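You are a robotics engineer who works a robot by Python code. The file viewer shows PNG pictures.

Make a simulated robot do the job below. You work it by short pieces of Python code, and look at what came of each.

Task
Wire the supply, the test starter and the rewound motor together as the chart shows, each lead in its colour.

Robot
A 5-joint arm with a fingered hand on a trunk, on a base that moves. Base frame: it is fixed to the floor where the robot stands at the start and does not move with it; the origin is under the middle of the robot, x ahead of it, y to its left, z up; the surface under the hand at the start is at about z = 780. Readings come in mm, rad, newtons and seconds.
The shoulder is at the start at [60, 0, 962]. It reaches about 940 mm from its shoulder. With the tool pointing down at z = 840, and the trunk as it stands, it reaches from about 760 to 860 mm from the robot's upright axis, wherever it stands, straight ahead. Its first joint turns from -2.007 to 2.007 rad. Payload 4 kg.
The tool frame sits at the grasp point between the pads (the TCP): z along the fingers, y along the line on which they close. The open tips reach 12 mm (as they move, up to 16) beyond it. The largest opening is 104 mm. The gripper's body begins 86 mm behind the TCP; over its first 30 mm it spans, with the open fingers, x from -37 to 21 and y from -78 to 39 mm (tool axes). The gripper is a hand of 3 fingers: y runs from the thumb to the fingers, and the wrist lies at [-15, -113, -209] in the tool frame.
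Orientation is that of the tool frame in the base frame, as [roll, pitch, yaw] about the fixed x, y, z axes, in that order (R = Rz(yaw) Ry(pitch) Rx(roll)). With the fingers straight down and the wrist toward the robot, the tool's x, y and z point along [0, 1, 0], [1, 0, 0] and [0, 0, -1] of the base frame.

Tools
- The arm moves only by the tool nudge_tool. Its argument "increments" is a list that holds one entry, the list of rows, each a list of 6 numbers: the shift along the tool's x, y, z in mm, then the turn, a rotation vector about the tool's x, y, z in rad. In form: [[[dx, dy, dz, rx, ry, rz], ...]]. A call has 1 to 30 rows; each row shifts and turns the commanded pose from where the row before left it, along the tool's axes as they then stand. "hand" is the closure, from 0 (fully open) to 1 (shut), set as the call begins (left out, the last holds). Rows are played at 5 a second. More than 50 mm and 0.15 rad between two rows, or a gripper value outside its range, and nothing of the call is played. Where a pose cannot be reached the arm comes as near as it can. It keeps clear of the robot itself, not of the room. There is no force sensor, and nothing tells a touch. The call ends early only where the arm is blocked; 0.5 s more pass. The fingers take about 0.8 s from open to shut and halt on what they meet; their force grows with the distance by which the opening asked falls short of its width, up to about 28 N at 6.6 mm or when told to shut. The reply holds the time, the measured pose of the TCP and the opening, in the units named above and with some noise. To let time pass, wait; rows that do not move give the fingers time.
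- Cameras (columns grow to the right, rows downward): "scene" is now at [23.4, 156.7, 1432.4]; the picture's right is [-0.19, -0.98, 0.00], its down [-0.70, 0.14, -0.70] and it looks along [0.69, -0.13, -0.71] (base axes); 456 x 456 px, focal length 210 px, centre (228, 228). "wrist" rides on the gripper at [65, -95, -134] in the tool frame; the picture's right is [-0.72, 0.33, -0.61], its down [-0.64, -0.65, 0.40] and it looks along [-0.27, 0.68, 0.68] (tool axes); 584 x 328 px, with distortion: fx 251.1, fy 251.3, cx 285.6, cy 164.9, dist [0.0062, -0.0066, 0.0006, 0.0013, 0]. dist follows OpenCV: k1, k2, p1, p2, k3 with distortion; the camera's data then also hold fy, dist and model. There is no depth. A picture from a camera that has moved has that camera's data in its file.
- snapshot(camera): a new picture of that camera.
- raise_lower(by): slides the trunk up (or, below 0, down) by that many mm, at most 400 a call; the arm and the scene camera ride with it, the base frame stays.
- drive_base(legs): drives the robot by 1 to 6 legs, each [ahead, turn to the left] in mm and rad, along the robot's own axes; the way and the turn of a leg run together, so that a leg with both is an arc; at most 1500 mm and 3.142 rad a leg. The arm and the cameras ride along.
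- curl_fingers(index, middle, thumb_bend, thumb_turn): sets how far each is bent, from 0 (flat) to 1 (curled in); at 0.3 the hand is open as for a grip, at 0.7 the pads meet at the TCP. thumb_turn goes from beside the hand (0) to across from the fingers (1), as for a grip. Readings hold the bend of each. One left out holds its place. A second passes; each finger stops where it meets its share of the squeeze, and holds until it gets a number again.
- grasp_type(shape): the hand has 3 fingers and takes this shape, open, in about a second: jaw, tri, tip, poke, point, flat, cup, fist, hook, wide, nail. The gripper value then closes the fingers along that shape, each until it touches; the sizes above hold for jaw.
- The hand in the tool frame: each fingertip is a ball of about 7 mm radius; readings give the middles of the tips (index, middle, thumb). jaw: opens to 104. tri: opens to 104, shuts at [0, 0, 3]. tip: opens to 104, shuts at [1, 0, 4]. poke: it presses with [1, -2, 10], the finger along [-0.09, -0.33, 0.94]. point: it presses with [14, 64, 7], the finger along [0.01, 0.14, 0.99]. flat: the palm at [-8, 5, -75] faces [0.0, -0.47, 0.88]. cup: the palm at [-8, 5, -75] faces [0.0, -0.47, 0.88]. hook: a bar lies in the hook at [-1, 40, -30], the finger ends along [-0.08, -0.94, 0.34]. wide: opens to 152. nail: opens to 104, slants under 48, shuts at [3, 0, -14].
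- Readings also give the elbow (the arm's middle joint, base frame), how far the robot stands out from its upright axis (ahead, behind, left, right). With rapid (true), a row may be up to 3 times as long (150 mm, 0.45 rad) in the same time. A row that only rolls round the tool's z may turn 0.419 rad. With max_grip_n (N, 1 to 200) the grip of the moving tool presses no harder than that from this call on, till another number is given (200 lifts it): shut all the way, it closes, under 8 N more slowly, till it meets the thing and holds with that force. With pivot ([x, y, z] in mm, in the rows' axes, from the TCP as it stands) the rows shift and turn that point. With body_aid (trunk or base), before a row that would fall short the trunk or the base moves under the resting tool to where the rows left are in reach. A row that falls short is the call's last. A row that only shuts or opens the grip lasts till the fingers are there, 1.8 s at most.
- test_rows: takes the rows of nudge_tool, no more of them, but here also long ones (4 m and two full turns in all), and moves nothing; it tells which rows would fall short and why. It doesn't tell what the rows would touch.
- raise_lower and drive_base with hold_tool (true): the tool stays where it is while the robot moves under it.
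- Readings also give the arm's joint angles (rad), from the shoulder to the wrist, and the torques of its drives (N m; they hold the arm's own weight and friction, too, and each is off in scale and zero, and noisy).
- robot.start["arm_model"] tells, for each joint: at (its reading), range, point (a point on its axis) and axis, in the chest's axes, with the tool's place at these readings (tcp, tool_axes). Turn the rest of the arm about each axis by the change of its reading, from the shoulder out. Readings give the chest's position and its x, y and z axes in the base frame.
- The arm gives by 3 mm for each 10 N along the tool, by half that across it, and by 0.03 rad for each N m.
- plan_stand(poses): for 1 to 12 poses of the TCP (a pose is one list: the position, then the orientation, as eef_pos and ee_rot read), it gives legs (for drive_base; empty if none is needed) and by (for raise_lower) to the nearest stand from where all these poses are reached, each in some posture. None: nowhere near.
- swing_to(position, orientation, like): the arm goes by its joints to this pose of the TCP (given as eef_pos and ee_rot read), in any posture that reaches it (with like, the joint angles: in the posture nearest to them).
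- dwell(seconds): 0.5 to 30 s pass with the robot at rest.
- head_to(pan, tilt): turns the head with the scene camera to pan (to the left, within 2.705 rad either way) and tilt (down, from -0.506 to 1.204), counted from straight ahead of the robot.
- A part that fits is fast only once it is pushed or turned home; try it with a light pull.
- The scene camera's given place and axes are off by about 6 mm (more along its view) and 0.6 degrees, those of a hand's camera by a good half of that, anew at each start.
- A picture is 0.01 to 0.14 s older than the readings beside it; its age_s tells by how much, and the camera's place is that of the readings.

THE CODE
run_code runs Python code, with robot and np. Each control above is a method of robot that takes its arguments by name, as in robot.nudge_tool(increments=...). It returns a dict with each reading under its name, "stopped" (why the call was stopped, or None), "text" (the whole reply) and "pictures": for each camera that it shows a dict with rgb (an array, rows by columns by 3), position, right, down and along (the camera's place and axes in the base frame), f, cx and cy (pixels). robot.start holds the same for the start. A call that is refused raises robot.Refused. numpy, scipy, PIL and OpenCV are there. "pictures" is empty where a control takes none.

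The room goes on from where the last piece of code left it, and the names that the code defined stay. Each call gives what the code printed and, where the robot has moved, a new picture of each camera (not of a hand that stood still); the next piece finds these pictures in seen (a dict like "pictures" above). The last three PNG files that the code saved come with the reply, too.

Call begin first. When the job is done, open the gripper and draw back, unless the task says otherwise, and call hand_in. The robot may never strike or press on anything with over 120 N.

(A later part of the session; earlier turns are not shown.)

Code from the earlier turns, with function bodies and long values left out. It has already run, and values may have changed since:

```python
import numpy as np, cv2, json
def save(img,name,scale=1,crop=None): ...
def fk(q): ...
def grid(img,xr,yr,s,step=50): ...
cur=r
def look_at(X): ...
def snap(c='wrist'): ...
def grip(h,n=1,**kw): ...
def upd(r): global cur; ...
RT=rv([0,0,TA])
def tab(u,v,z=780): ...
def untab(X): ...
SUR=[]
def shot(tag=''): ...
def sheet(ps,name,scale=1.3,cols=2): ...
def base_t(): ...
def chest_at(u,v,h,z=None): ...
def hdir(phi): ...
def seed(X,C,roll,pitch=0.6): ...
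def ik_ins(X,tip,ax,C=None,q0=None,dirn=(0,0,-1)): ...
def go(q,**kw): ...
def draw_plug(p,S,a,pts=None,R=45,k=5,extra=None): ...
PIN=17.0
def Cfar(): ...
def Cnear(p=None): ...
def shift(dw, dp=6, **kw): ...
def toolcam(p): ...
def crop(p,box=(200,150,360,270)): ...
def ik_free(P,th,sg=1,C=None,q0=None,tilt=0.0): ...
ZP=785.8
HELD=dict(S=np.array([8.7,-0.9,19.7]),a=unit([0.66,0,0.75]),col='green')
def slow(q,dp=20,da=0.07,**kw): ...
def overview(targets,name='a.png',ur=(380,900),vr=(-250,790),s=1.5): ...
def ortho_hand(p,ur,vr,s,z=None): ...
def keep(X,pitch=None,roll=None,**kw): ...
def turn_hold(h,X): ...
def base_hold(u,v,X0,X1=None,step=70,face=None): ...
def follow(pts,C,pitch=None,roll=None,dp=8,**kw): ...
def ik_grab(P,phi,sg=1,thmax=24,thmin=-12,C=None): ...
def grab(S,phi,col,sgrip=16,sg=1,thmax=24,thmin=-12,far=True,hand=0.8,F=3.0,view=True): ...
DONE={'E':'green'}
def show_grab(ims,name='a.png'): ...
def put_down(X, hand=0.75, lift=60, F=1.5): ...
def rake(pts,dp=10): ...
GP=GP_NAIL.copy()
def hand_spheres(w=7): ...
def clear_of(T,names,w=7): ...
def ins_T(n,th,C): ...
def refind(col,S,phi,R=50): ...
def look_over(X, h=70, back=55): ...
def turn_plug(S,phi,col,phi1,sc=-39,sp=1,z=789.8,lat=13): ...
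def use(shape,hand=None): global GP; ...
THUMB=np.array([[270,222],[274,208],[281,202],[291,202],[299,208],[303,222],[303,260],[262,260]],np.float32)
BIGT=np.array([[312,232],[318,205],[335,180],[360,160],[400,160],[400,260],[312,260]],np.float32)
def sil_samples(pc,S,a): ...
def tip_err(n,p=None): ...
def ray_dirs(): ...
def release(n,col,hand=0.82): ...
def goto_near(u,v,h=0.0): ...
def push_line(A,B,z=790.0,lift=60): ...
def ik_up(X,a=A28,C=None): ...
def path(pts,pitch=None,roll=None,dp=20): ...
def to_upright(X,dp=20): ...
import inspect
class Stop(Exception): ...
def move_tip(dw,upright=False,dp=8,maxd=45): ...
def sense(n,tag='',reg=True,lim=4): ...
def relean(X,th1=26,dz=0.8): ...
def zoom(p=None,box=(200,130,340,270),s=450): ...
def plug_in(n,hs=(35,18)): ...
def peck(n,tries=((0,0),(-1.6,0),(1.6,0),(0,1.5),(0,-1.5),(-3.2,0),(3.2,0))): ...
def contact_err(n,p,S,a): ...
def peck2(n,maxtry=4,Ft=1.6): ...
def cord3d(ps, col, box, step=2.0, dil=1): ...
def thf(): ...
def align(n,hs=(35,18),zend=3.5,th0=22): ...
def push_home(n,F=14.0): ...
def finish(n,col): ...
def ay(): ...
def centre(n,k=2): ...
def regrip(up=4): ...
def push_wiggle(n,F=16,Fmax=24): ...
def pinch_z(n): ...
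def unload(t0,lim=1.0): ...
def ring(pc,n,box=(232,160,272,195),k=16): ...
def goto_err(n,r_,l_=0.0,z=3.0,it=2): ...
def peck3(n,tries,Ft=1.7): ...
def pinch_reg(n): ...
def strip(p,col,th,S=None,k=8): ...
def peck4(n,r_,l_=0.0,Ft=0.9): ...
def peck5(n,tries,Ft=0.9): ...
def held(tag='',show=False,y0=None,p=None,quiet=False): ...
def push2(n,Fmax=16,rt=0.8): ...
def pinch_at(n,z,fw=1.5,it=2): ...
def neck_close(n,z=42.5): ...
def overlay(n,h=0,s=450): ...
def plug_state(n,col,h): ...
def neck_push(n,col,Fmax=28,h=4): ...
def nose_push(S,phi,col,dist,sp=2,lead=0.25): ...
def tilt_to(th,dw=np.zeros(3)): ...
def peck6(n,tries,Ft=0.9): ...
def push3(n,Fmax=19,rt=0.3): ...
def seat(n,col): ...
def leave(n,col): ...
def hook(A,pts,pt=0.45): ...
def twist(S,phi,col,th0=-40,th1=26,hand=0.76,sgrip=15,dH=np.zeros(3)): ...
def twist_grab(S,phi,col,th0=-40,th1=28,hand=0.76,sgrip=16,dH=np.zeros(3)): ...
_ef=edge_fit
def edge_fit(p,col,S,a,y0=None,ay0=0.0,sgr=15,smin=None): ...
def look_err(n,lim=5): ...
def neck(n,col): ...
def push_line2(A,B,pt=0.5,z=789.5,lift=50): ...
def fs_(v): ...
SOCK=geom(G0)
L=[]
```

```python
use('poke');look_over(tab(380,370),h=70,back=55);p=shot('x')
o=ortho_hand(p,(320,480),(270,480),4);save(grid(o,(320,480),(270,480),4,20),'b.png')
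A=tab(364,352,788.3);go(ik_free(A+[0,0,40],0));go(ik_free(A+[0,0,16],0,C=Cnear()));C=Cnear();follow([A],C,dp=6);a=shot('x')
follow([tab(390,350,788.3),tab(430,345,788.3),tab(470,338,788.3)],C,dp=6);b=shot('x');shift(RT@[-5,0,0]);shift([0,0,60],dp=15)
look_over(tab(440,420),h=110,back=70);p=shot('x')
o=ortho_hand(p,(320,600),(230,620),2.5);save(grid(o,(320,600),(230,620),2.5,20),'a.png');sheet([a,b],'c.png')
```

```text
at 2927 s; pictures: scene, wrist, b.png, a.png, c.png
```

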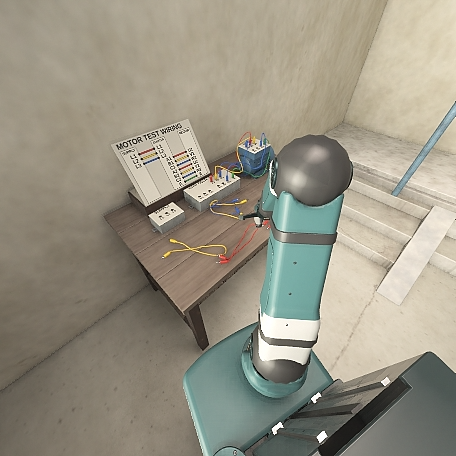

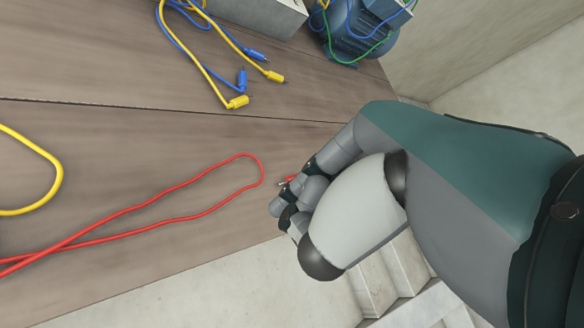

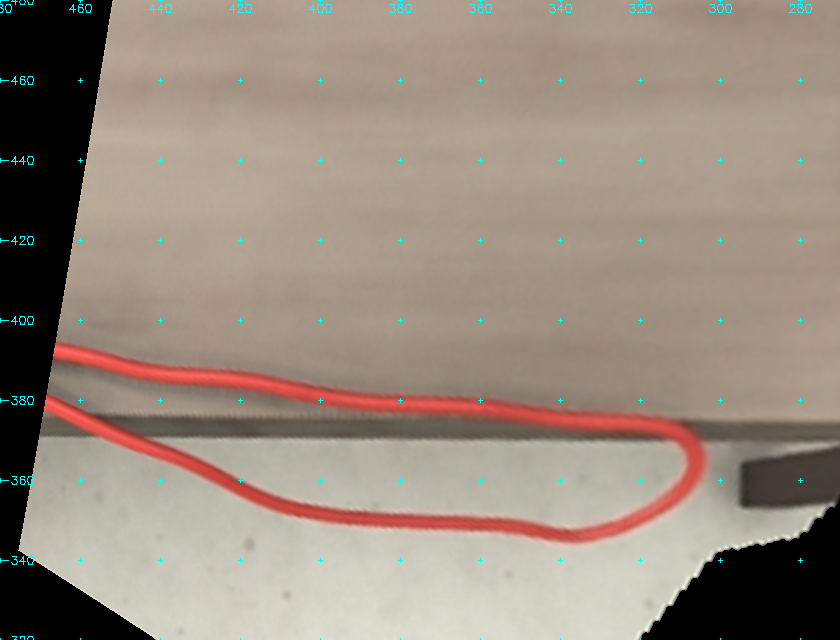

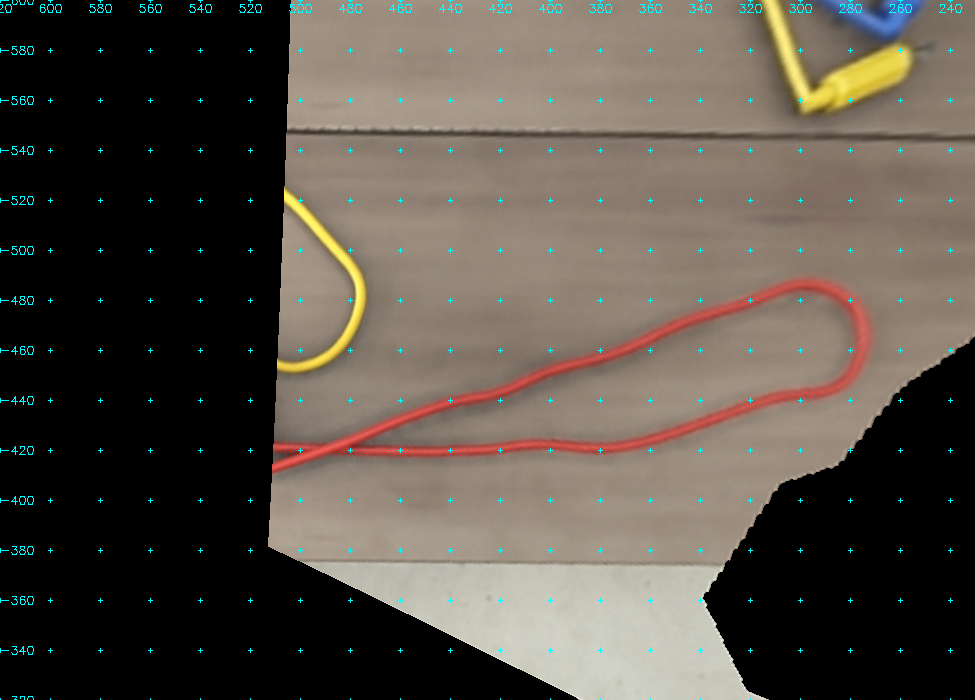

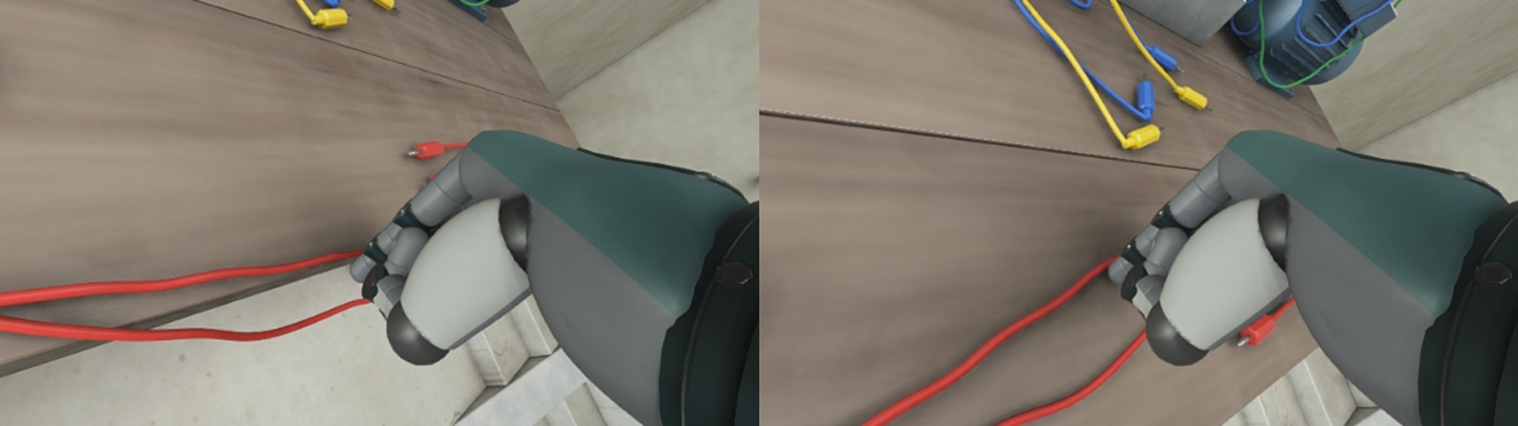

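```python
path([tab(520,560,1000)]);use('nail',0.8)
X0=tab(540,520,1000);base_hold(45,250,X0);turn_hold(0.3,X0)
Sy,phy=tab(629,700,ZP),np.radians(91)
print(ik_grab(Sy-hdir(phy)*16,phy,1,28,22))
S,phi,ims=grab(Sy,phy,'yellow',thmin=24,thmax=28,hand=0.78);show_grab(ims);print(ay())
```

```text
heading -85.31450580820024 J1 max 113.92496547416543
NOT POSSIBLE
(array([ 0.482,  0.779,  1.987, -0.361,  0.591]), {'th': np.float64(22.0), 'skew': np.float64(-38.4), 'err': np.float64(0.0)})
fit yellow [625.984 698.192 785.8  ] phi 92.3 n 155 rms 0.21
{'th': np.float64(24.0), 'skew': np.float64(-41.9), 'err': np.float64(0.0)}
touch z 787.6 F 4.5
w 9.0 6.8 [[5.4, 8.9, -14.5], [-9.7, -1.7, -57.7], [1.8, -13.1, -15.2]]
held: no fit
-0.1206205916312909
at 2958 s; pictures: scene, wrist, a.png
```

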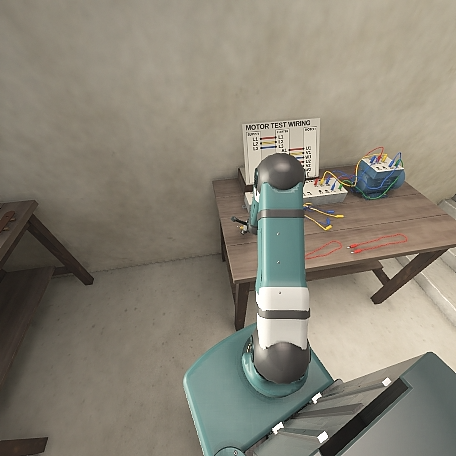

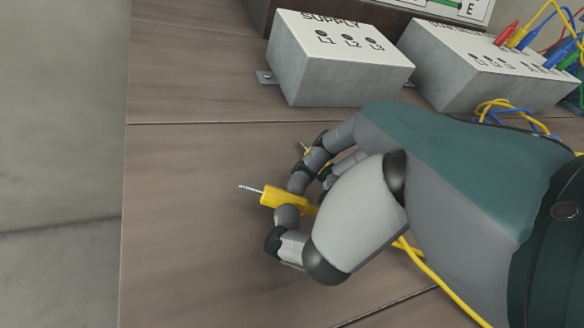

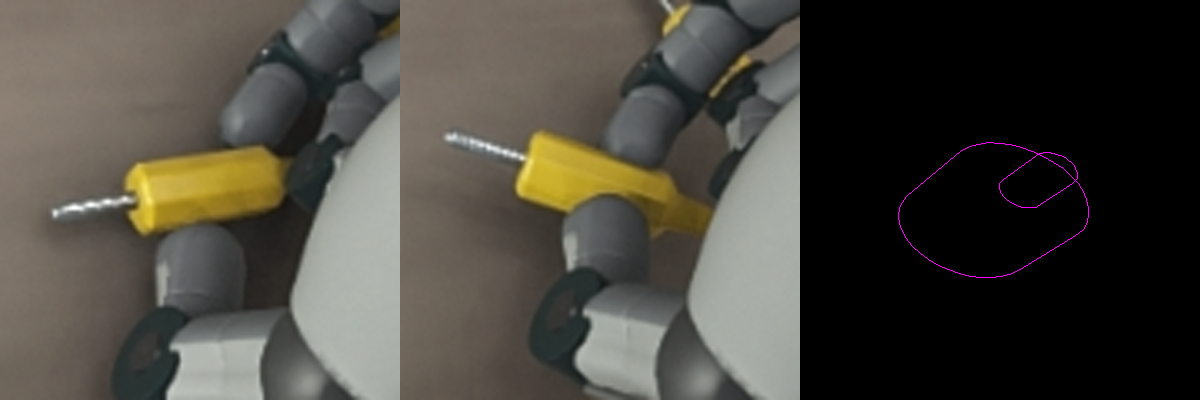

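```python
a_=np.radians(30);HELD.update(a=np.array([np.cos(a_),0,np.sin(a_)]));HELD['S']=np.array([2.8,-2.3,-13.5])+HELD['a']*18
im=held('got');save(im,'b.png')
path([tab(620,670,900),tab(600,630,980)],dp=16);held('up')
def pin_up(X,dp=20,a=None):
    q,e=ik_ins(X,GP,HELD['a'] if a is None else a,C=Cfar(),q0=seed(X,Cfar(),1.5,-0.3),dirn=(0,0,1))
    if e>3: raise Stop('pin_up %.0f'%e)
    slow(q,dp=dp);return q
for X in [tab(600,600,1100),tab(600,590,1250),tab(600,580,1390)]:
    print(ik_up(X,HELD['a']))
```

```text
got w 6.8 S [18.2 -2.3 -2.1] th 33.1 res 0.13 n 40 tip [647.5 710.  796.7] off-vert 80.7
up w 6.8 S [19.9 -2.3 -3.5] th 28.7 res 0.15 n 50 tip [627.1 658.  974.5] off-vert 85.2
(array([ 0.622,  0.605,  2.239, -1.666,  1.89 ]), np.float64(2.1750796978343027e-13))
(array([ 0.639,  0.208,  2.223, -1.253,  1.89 ]), np.float64(1.016194437374908e-12))
(array([ 0.655, -0.011,  2.03 , -0.841,  1.89 ]), np.float64(5.110173536235135e-13))
at 2962 s; pictures: scene, wrist, b.png
```

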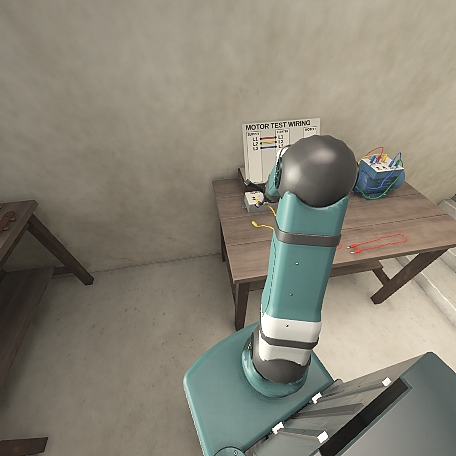

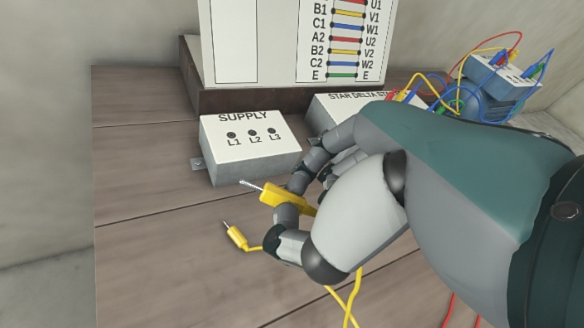

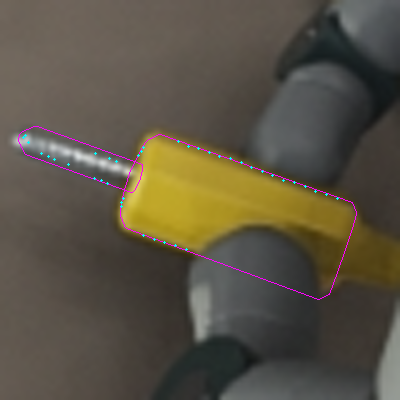

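```python
pin_up(tab(600,600,1120));pin_up(tab(590,590,1260));pin_up(tab(580,590,1400));upd(robot.dwell(seconds=1));held('hang')
look_at(tab(560,560,950));a=snap('scene')
X0=tab(580,590,1400);X1=tab(580,90,1400)
ok=base_hold(45,250,X0,X1);print(ok)
if ok: turn_hold(-1.1,X1)
held('hang');look_at(tab(600,50,950));b=snap('scene');save(np.hstack([a['rgb'],b['rgb']]),'a.png',1.6);print(ay())
```

```text
hang w 6.1 S [19.6 -2.3 -4.5] th 26.1 res 0.06 n 52 tip [ 580.8  592.8 1436.7] off-vert 177.4
heading -85.6972431971014 J1 max 70.52761363802837
base [ 48.909 255.606] -85.48530303351883
True
hang w 6.2 S [19.3 -2.3 -4.2] th 26.2 res 0.07 n 52 tip [ 579.2   92.4 1436.1] off-vert 178.3
-0.04770095778012588
at 3041 s; pictures: scene, wrist, a.png
```

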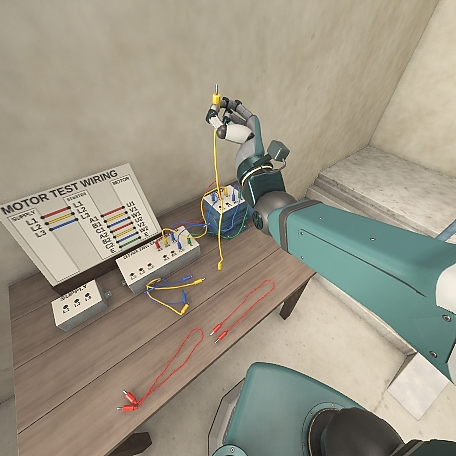

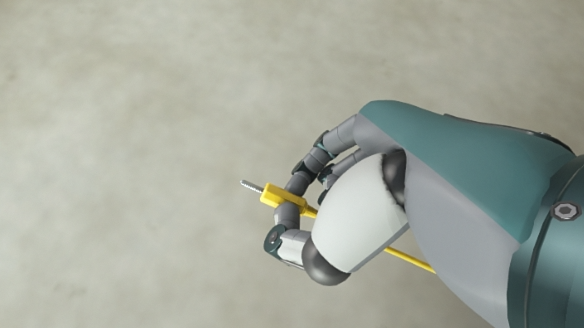

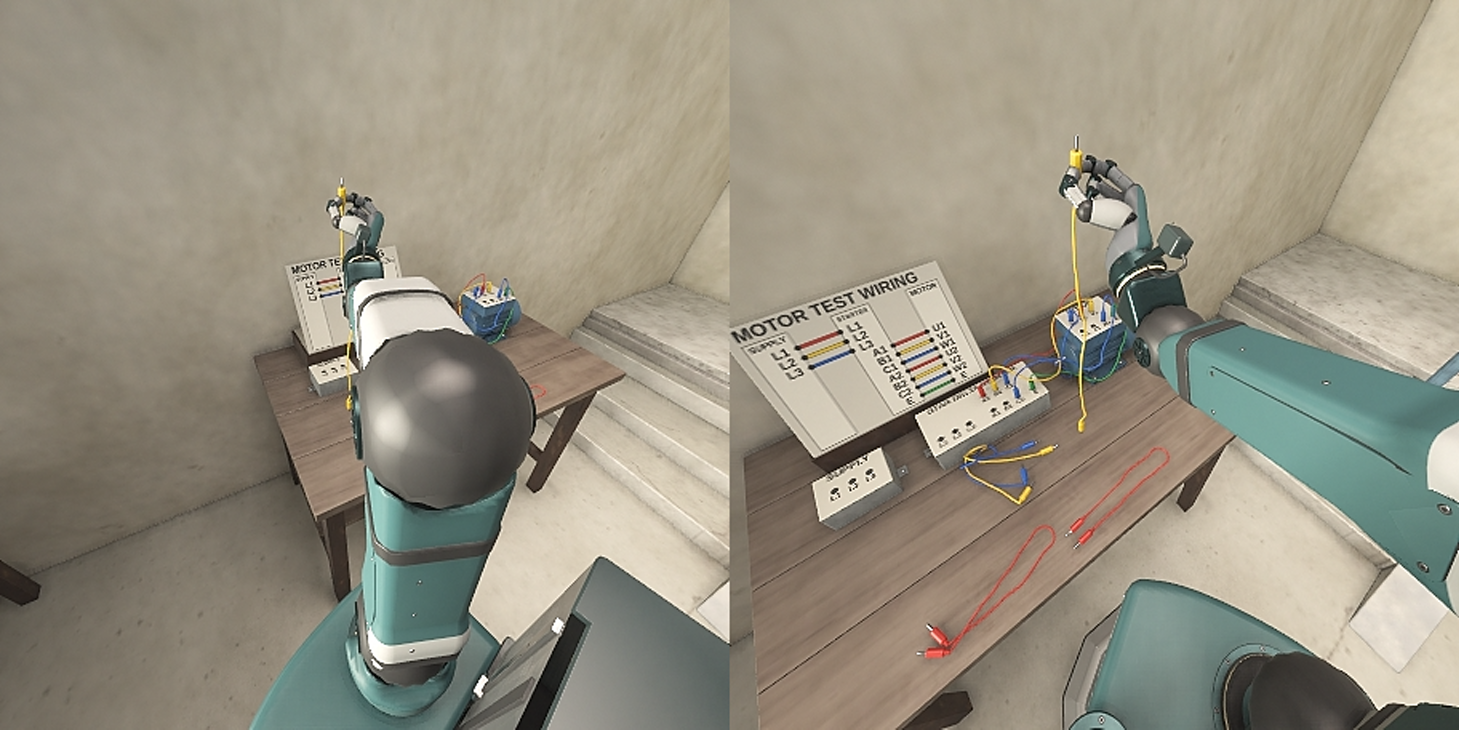

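```python
pin_up(tab(620,10,1395),dp=10);upd(robot.dwell(seconds=1.5))
pin_up(tab(620,5,1335),dp=10);pin_up(tab(605,-35,1290),dp=10);pin_up(tab(590,-90,1230),dp=12);a=snap('scene')
slow(ik_free(tab(620,-100,1130),np.radians(26)),dp=16);held('l')
n='mV1';T,e,q=ins_T(n,np.radians(24),Cfar());print(e,q,clear_of(T,['mW1','mW2','mU2','mV2'],w=13))
to_upright(SOCK[n]+RT@[-80,0,110]);held('u1')
to_upright(SOCK[n]+[0,0,65],dp=12);HELD['off']=np.zeros(3);held('u2');print(ay())
e=sense(n,lim=6);s0,_=strip(SUR[-1],'yellow',thf(),HELD['S']);save(s0,'b.png');save(np.hstack([a['rgb'],snap('scene')['rgb']]),'a.png',1.6)
```

```text
l w 5.9 S [20.8 -2.3 -5.1] th 20.1 res 0.26 n 49 tip [ 652.4  -81.3 1133.1] off-vert 95.9
4.007876152275387e-13 [-0.754  0.742  1.592 -0.433 -1.309] {'mW1': 16.5, 'mW2': 9.9, 'mU2': 20.0, 'mV2': 45.0}
u1 w 6.0 S [20.5 -2.3 -5.8] th 16.3 res 0.15 n 52 tip [ 685.2  -70.8 1066.5] off-vert 3.7
u2 w 6.3 S [20.9 -2.3 -5.7] th 16.8 res 0.19 n 53 tip [ 766.4  -74.1 1019. ] off-vert 0.5
-0.0021848025639094244
 w 6.3 S [20.9 -2.3 -5.7] th 16.9 res 0.21 n 53 tip [ 766.5  -74.  1019. ] off-vert 0.5
   err [-0.185 -0.483 62.736] cc 0.96 n 10331 off [-0.623  1.184 -1.08 ]
at 3068 s; pictures: scene, wrist, b.png, a.png
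```

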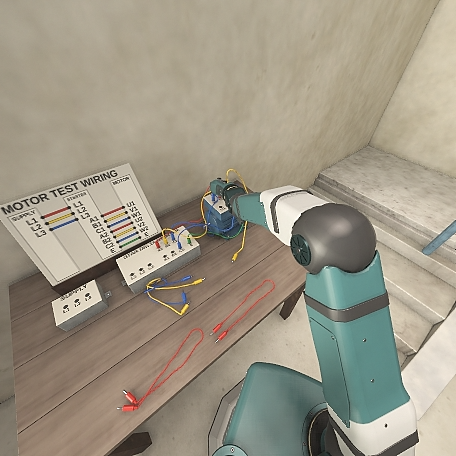

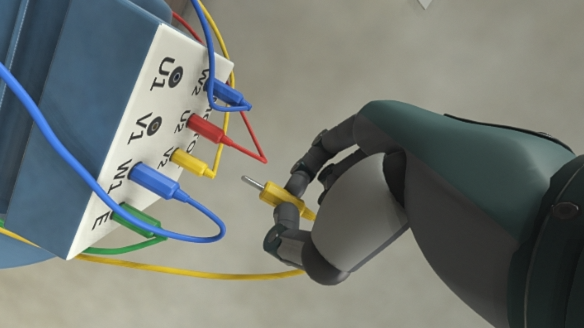

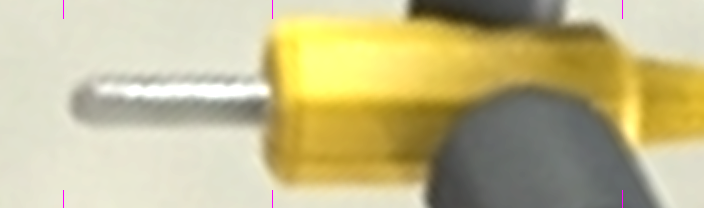

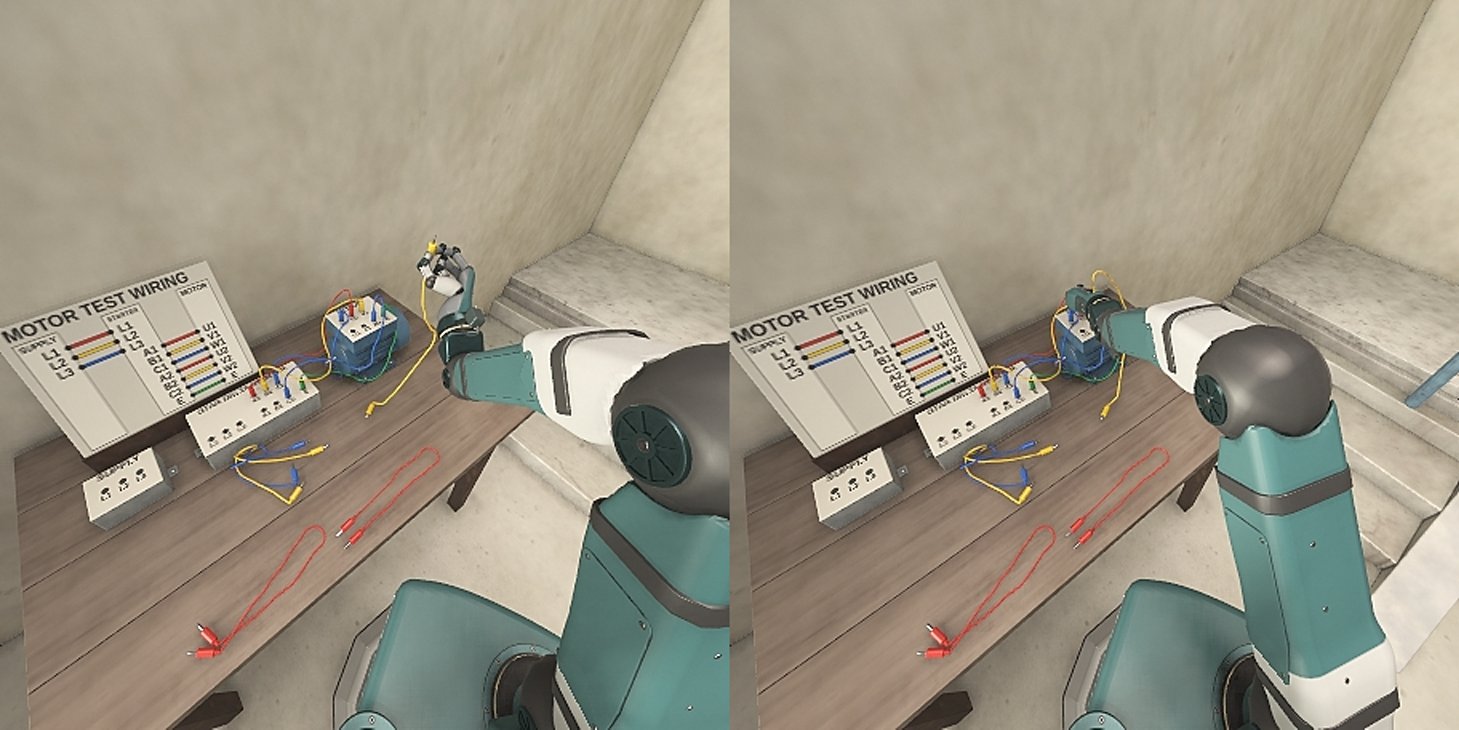

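```python
def descend(n,bias,th=None):
    e=tip_err(n)
    for h in (35,13):
        t=max(thf(),18) if th is None else th
        tilt_to(min(t,thf()+4),np.array([0,0,h])+ray_dirs()[0]*bias-e);e=sense(n,str(h),lim=8)
    s0,_=strip(SUR[-1],HELD['col'],thf(),HELD['S']);save(s0,'b.png');print('ay',round(ay(),2))
descend(n,1.2)
st,ims=peck6(n,[1.3,2.7,-0.1]);save(np.hstack(ims),'a.png');print(st)
```

```text
35 w 5.5 S [20.6 -2.3 -6.5] th 13.3 res 0.16 n 53 tip [766.1 -72.1 990.4] off-vert 4.5
   err [-0.064  0.319 35.167] cc 0.94 n 5846 off [ 1.125 -0.442 -0.131]
13 w 5.4 S [20.5 -2.3 -6.6] th 13.2 res 0.16 n 53 tip [769.8 -72.6 969.8] off-vert 4.1
   err [ 2.205  0.267 13.845] cc 0.91 n 3655 off [-1.209  0.152 -0.391]
ay 0.06
1.3 blk pre 1.8 -0.7 1.0 | -0.1/-0.2 -0.5/0.5 -0.5/0.9 | kin 1.3 -0.1 img 2.4 -0.0 z -0.9 dS [0.2 0.  0.4] 5.5 ay 0.05 th 14
Traceback (most recent call last):
  File "code236", line 9, in <module>
    st,ims=peck6(n,[1.3,2.7,-0.1]);save(np.hstack(ims),'a.png');print(st)
           ~~~~~^^^^^^^^^^^^^^^^^^
  File "code202", line 18, in peck6
    e,p=look_err(n);c=(tgt-e)*0.7;c[2]=min(z_-e[2],-0.4);move_tip(c)
        ~~~~~~~~^^^
  File "code212", line 8, in look_err
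    elif np.linalg.norm(dS)>=lim: raise Stop('fit jump')
                                  ^^^^^^^^^^^^^^^^^^^^^^
Stop: fit jump
at 3081 s; pictures: scene, wrist, b.png
```

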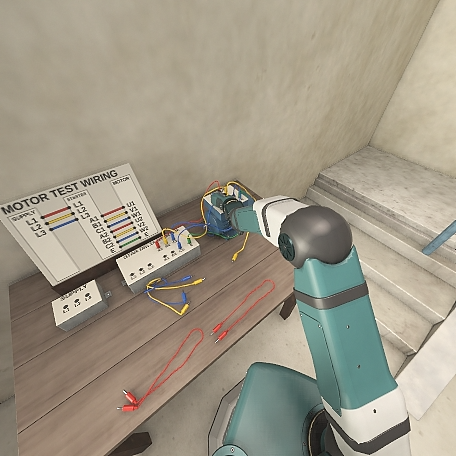

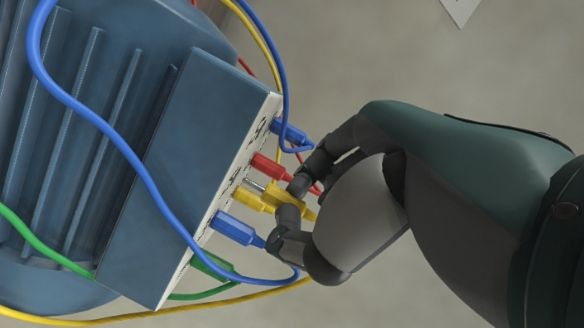

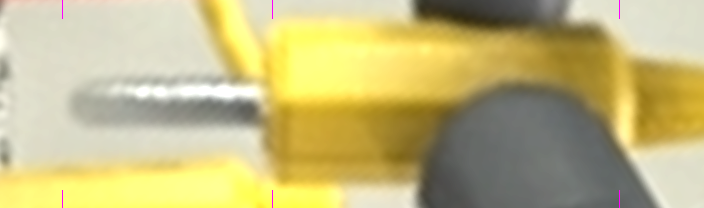

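```python
p=SUR[-1];r1=edge_fit(p,'yellow',HELD['S'],HELD['a']);print(r1[0],r1[1],r1[3:],HELD['S'],HELD['a'],cur['fingertips'],cur['width'])
save(np.hstack([cv2.resize(r1[2],(550,550)),cv2.resize(draw_plug(toolcam(p),HELD['S'],HELD['a'],k=5,R=40),(550,550))]),'a.png');print(untab(tip_err(n)))
```

```text
[19.554 -2.3   -7.404] [ 0.989 -0.     0.149] (0.2618345494133325, 35) [19.331 -2.299 -4.834] [0.948 0.    0.317] [[3.7, 8.2, -13.4], [-9.7, -1.7, -57.7], [3.6, -12.8, -14.9]] 5.7
[ 2.635 -0.937  4.258]
at 3081 s; pictures: a.png
```

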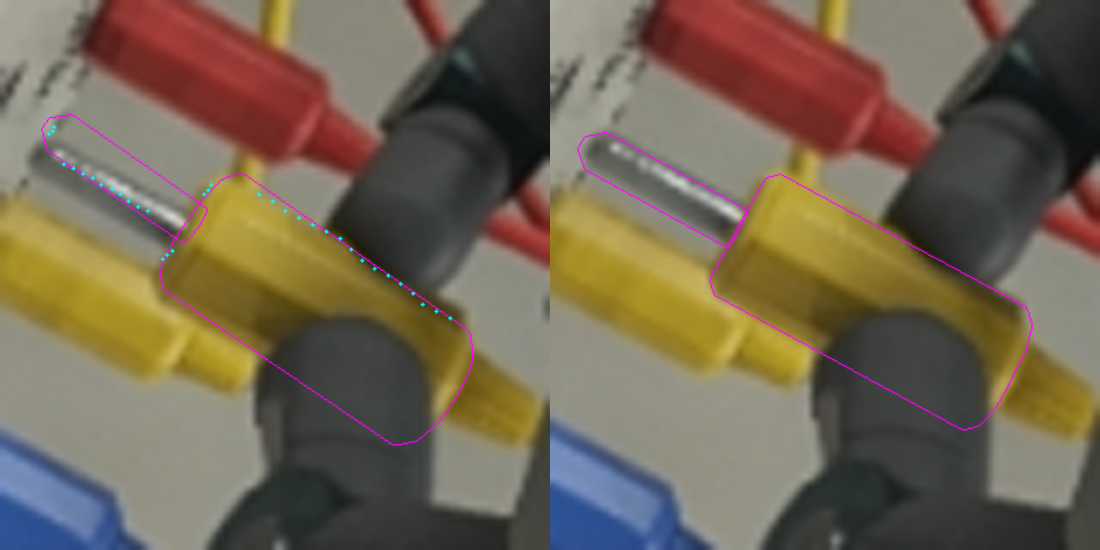

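```python
src=inspect.getsource(_ef).replace('def edge_fit(p,col,S,a,y0=-2.3,ay0=0.0,sgr=15,smin=None):','def _ef2(p,col,S,a,y0=-2.3,ay0=0.0,sgr=15,smin=None,RS=(2,1.5,1.2)):').replace('for R in [4,2.5,1.5,1.2]:','for R in RS:')
exec(src)
def edge_score(p,col,S,a):
    pc=toolcam(p);uv,nn,W=sil_samples(pc,S,a);img=p['rgb'].astype(np.float32)
    ok=np.array([cv2.pointPolygonTest(THUMB,tuple(map(float,u)),True)<-1.0 and cv2.pointPolygonTest(BIGT,tuple(map(float,u)),True)<-1 for u in uv])
    f=lambda t:cv2.remap(img,(uv[:,0]+nn[:,0]*t)[None].astype(np.float32),(uv[:,1]+nn[:,1]*t)[None].astype(np.float32),cv2.INTER_CUBIC)[0]
    return float(np.minimum(np.linalg.norm(f(0.7)-f(-0.7),axis=1),45)[ok].mean())
def edge_fit(p,col,S,a,y0=None,ay0=0.0,sgr=15,smin=None):
    y0=HELD.get('y0',-2.3) if y0 is None else y0;th=np.arctan2(a[2],a[0]);Pv=S-sgr*a;c=[_ef(p,col,S,a,y0=y0,ay0=ay0,sgr=sgr)]
    for dt in (0,-0.06,0.06):
        a1=np.array([np.cos(th+dt),0,np.sin(th+dt)]);c.append(_ef2(p,col,Pv+sgr*a1,a1,y0=y0,ay0=ay0,sgr=sgr))
    sc=[edge_score(p,col,r[0],r[1])-0.3*np.linalg.norm(r[0]+PIN*r[1]-S-PIN*a) if r[4]>10 else -99 for r in c]
    return c[int(np.argmax(sc))]
r1=edge_fit(p,'yellow',HELD['S'],HELD['a']);print(r1[0],r1[1],r1[3:])
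st,ims=peck6(n,[1.4,2.8,0.0]);save(np.hstack(ims),'a.png');print(st)
```

```text
[19.419 -2.3   -4.926] [ 0.952 -0.     0.305] (0.18648748155089925, 50)
1.4 blk pre 1.5 0.0 0.4 | 0.6/0.2 0.6/-0.0 -0.7/0.2 -1.9/1.1 | kin 2.8 -0.8 img 0.9 0.1 z -1.7 dS [ 0.2  0.  -0.9] 4.9 ay 0.02 th 17
2.8 blk pre 3.0 -0.3 1.0 | 0.9/-0.0 -0.5/-0.4 -0.5/-0.1 -1.3/2.3 | kin 3.0 0.5 img 1.3 0.6 z -1.3 dS [-0.2 -0.  -1.6] 4.2 ay -0.04 th 15
0.0 blk pre -0.3 0.0 1.1 | 1.0/-0.1 -0.7/-0.4 -0.9/2.3 | kin -2.2 0.5 img -1.0 0.4 z -0.7 dS [-0.3  0.   0.7] 5.4 ay -0.04 th 8
blk
at 3105 s; pictures: scene, wrist, a.png
```

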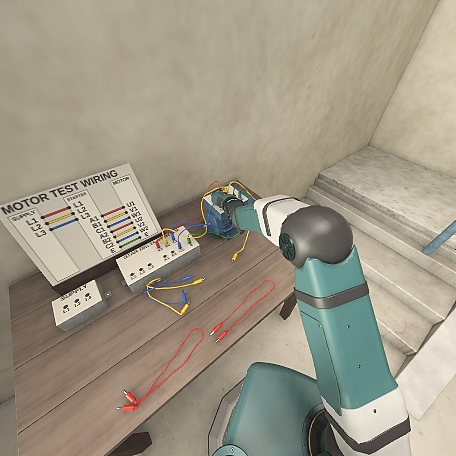

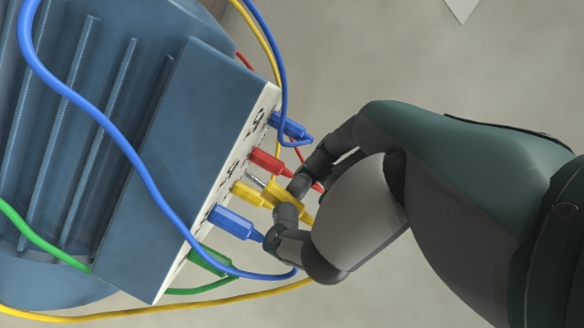

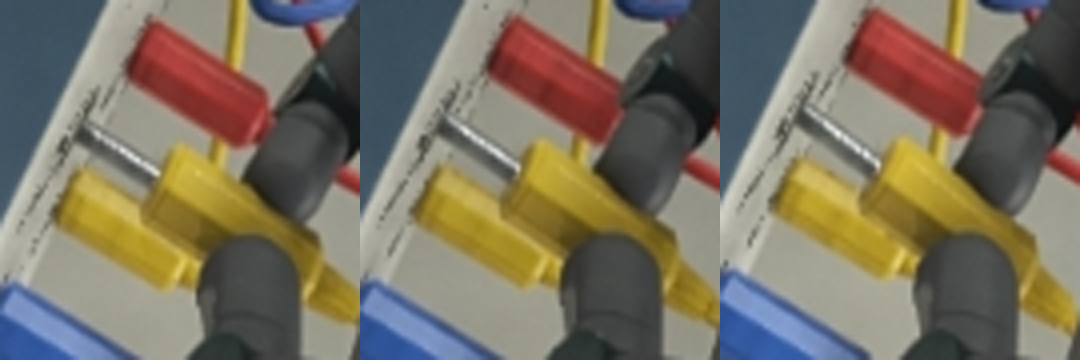

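```python
import inspect
print(n,cur['width'],cur['fingertips'])
e=sense(n,'x',lim=8)
p=SUR[-1]
s0,_=strip(p,'yellow',thf(),HELD['S'])
save(np.hstack([zoom(p,(205,130,335,260),520),cv2.resize(HELD['im'],(520,520))]),'a.png');save(s0,'b.png')
print('ay',ay(),thf())
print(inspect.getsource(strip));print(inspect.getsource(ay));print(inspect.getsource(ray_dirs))
```

```text
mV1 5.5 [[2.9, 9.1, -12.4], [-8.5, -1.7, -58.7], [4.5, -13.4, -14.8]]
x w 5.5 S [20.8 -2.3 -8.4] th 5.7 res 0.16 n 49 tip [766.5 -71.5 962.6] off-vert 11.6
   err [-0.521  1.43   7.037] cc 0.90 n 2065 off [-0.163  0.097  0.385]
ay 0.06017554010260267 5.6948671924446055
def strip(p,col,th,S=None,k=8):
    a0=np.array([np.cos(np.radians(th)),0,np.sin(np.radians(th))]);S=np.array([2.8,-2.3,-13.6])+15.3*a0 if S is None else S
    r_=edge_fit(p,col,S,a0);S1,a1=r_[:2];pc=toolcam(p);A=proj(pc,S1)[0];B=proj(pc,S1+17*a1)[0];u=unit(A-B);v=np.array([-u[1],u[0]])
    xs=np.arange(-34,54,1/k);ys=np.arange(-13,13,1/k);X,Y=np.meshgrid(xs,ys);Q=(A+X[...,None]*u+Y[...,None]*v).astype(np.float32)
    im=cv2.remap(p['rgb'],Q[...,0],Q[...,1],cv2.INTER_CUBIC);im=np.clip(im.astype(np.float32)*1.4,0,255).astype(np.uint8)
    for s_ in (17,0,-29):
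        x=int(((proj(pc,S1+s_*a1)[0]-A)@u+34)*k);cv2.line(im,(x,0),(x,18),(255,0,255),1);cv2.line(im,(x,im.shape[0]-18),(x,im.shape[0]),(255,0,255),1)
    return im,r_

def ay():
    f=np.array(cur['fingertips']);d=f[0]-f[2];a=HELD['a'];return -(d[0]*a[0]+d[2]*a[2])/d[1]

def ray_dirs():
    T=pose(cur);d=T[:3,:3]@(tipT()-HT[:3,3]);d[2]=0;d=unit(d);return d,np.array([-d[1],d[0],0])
at 3106 s; pictures: scene, wrist, a.png, b.png
```

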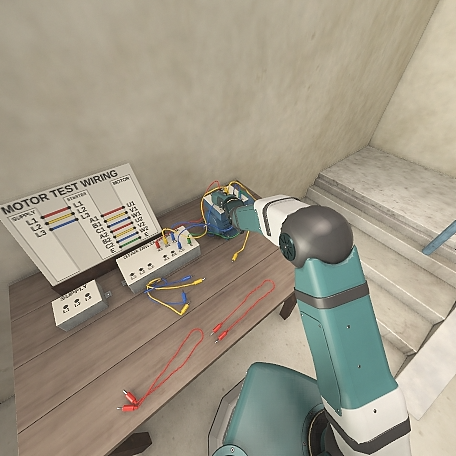

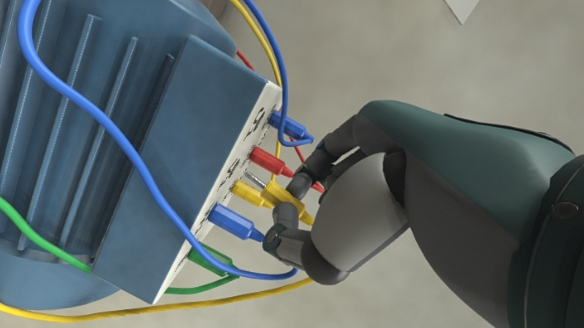

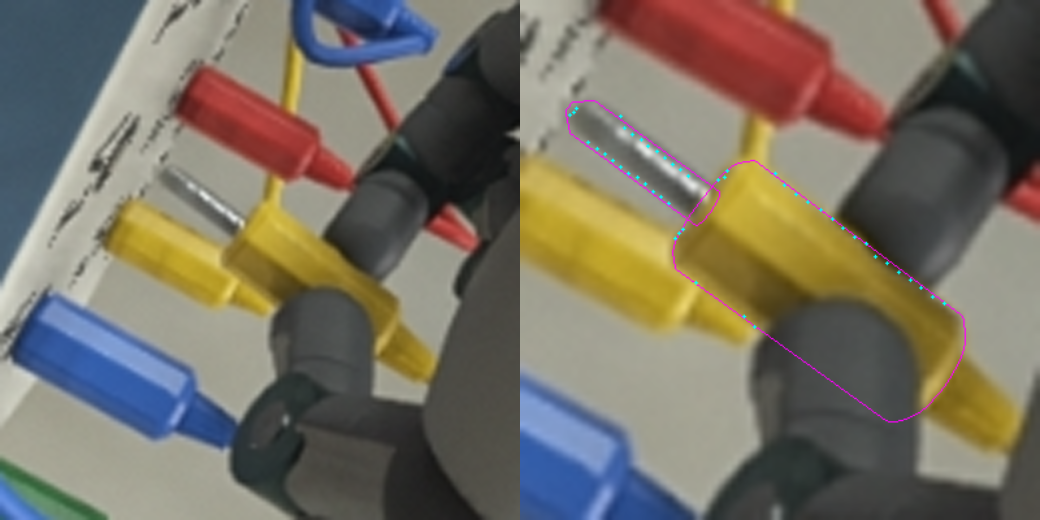

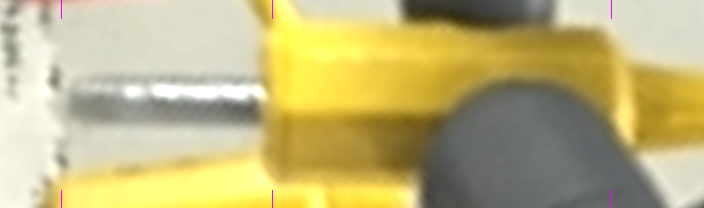

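```python
st,ims=peck6(n,[-1.4,-2.8]);print(st);save(np.hstack(ims),'a.png')
```

```text
-1.4 blk pre -0.6 -0.4 2.1 | 1.3/-0.2 1.2/0.0 0.3/1.2 | kin -0.6 -0.1 img 0.3 -1.1 z -0.8 dS [-0.   0.   1.7] 5.5 ay 0.01 th 8
-2.8 blk pre -3.4 -0.1 2.3 | -1.2/0.2 -0.9/-0.1 -2.8/-0.0 -1.7/0.6 -3.9/2.8 -4.1/3.4 -4.6/3.7 | kin -3.0 -0.1 img -2.8 -0.1 z -5.1 dS [-0.3  0.  -0.2] 5.2 ay -0.00 th 11
maybe
at 3124 s; pictures: scene, wrist, a.png
```

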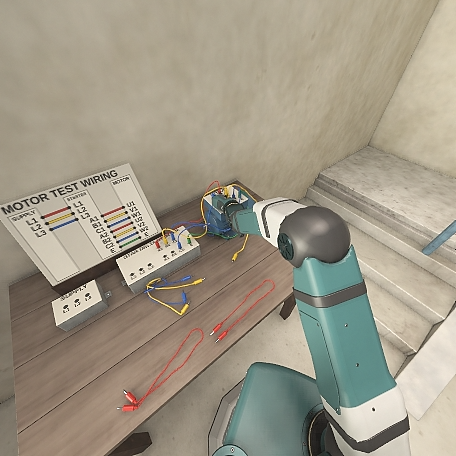

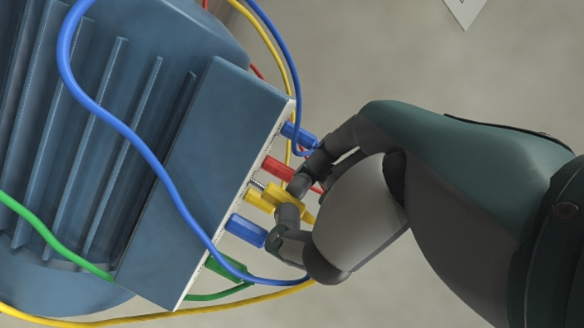

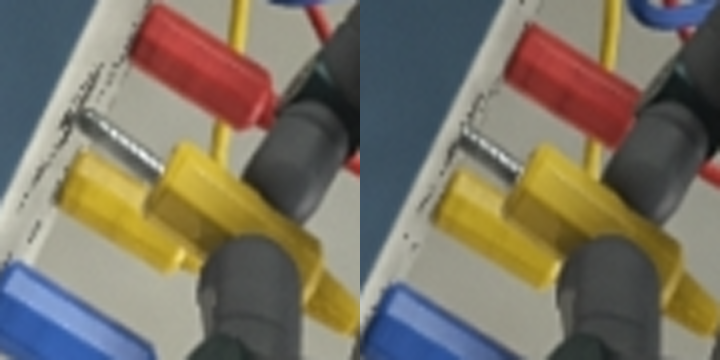

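```python
r_=seat(n,'yellow');print(r_)
```

```text
push -5.2/4.3 -6.9/2.4 -8.8/2.1 -8.8/4.4 -10.3/5.2 -10.8/6.7 -11.3/8.1 -12.6/7.6 -13.9/8.5 -15.5/7.6 -15.8/7.7 -16.7/8.2 -17.8/10.0 -17.1/12.4 -17.2/13.9 -17.7/15.1 -18.0/16.0 -19.3/16.9 ray 0.1 lat 0.8 snap False
back -19.0/14.5 -19.3/11.3 -19.2/8.0 -19.4/4.5 -19.2/2.7 -18.4/1.8 -18.9/-0.8
  pinch [-1.6  1.8 18.8]
  pinch [ 1.9 -2.6 40.4]
top 29.75 lat 0.5
(False, np.float64(29.75))
at 3139 s; pictures: scene, wrist, a.png
```

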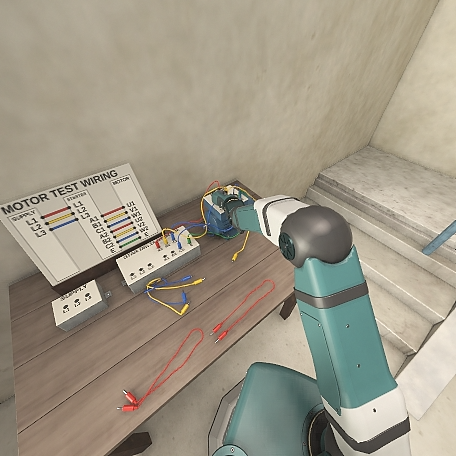

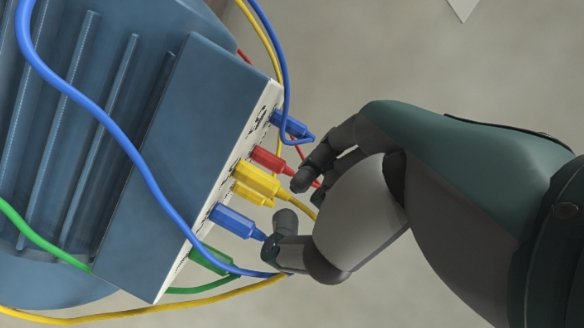

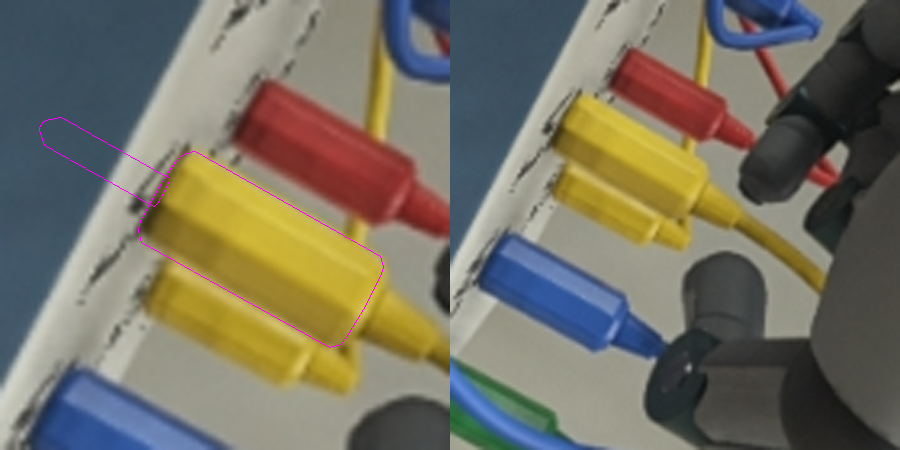

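```python
leave(n,'yellow');print(DONE)
shift(untab([0,0,0])*0+np.array([0,0,60]),dp=20)
print(base_t(),untab(cur['eef_pos']))
look_at(tab(650,0,800));p=snap('scene');save(crop(p,(130,130,330,330)) if False else cv2.resize(p['rgb'][120:340,120:340],(880,880),interpolation=cv2.INTER_CUBIC),'a.png')
```

```text
{'E': 'green', 'mE': 'green', 'C2': 'blue', 'B2': 'yellow', 'mV2': 'yellow', 'mU2': 'red', 'A2': 'red', 'mW2': 'blue', 'mW1': 'blue', 'C1': 'blue', 'mV1': 'yellow'}
[ 50.37  256.869  -1.098] [ 744.536  -31.954 1125.5  ]
at 3144 s; pictures: scene, wrist, a.png
```

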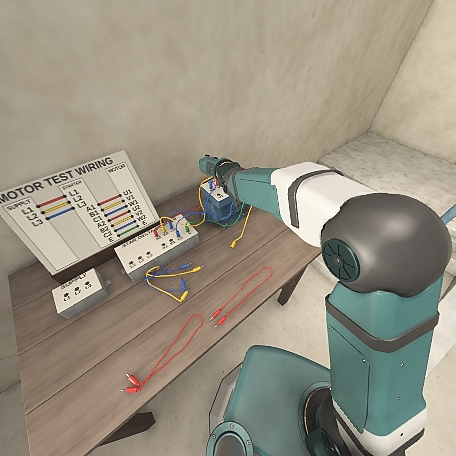

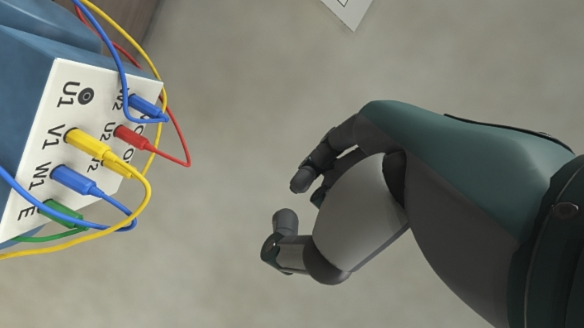

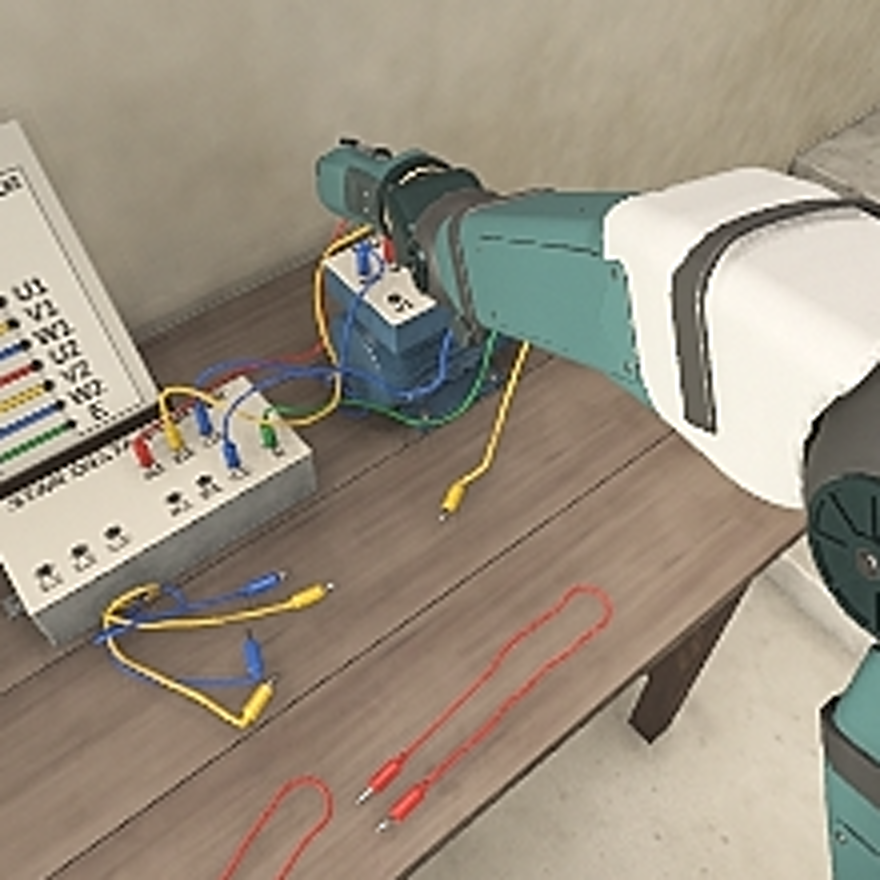

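```python
keep(tab(620,0,1120))
S=tab(590,0,ZP);phi=np.radians(135)
look_over(S,h=150)
look_over(S,h=90)
S,phi,im=refind('yellow',S,phi,R=70);print(untab(S),np.degrees(phi))
save(im,'a.png')
hd=lambda q,C:(lambda y:np.arctan2(y[1],y[0])+np.pi/2)(untab((C@fk(q))[:3,1]))
for (u,v,h) in [(50,257,-1.1),(50,0,-1.1),(50,-150,-1.1),(50,-240,-1.1),(50,-240,-0.5),(50,-240,0)]:
    C=chest_at(u,v,h);print(u,v,h,[ (t,round(np.degrees(hd(ik_free(S,np.radians(t),C=C),C)))) for t in (-45,-40,-20,0,25)])
```

```text
plug yellow [627.476  -5.256 785.8  ] phi 119.0 len 37.1 wid 14.3
fit yellow [619.475   9.118 785.8  ] phi 118.6 n 118 rms 0.23
[619.475   9.118 785.8  ] 118.62673334852819
50 257 -1.1 [(-45, 115), (-40, 112), (-20, 95), (0, 69), (25, 38)]
50 0 -1.1 [(-45, 141), (-40, 138), (-20, 121), (0, 95), (25, 64)]
50 -150 -1.1 [(-45, 156), (-40, 153), (-20, 136), (0, 110), (25, 79)]
50 -240 -1.1 [(-45, 164), (-40, 161), (-20, 143), (0, 118), (25, 87)]
50 -240 -0.5 [(-45, 163), (-40, 160), (-20, 143), (0, 117), (25, 86)]
50 -240 0 [(-45, 161), (-40, 158), (-20, 140), (0, 114), (25, 84)]
at 3150 s; pictures: scene, wrist, a.png
```

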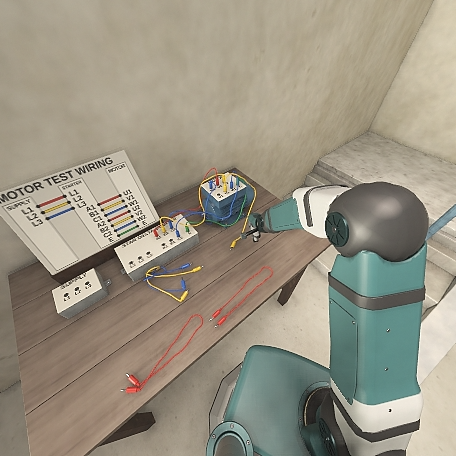

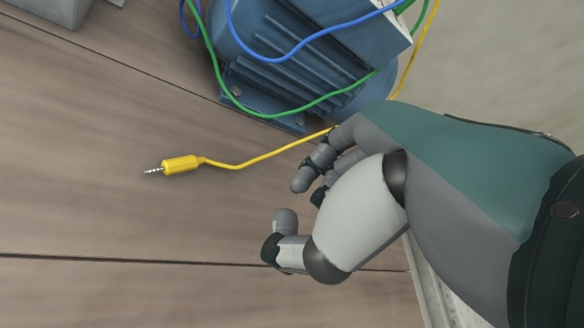

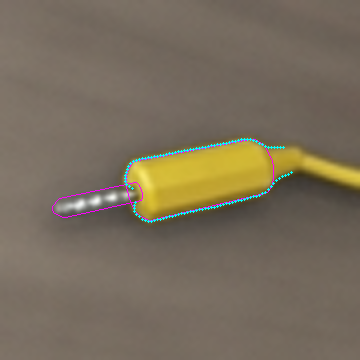

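```python
twist_grab(S,phi,'yellow',th0=-43,th1=28,dH=RT@np.array([-15,-10,0]))
```

```text
skew -5.575023980032811 [-0.766  0.82   1.989 -0.615 -0.998]
fit yellow [622.775   8.244 785.8  ] phi 118.2 n 131 rms 0.17
touch z 789.1 F 3.5
w 7.9
w 6.0 z 788.4652447958296 [[4.1, 5.9, -13.3], [-7.8, -2.5, -52.1], [2.4, -14.8, -15.2]]
w 2.6 [[4.3, 5.6, -13.8], [-7.0, -1.7, -58.6], [2.2, -13.1, -14.6]]
got w 2.6 S [20.1 -2.3 -4.4] th 20.1 res 0.27 n 50 tip [676.2   2.6 807.8] off-vert 97.9
at 3175 s; pictures: scene, wrist, b.png
```

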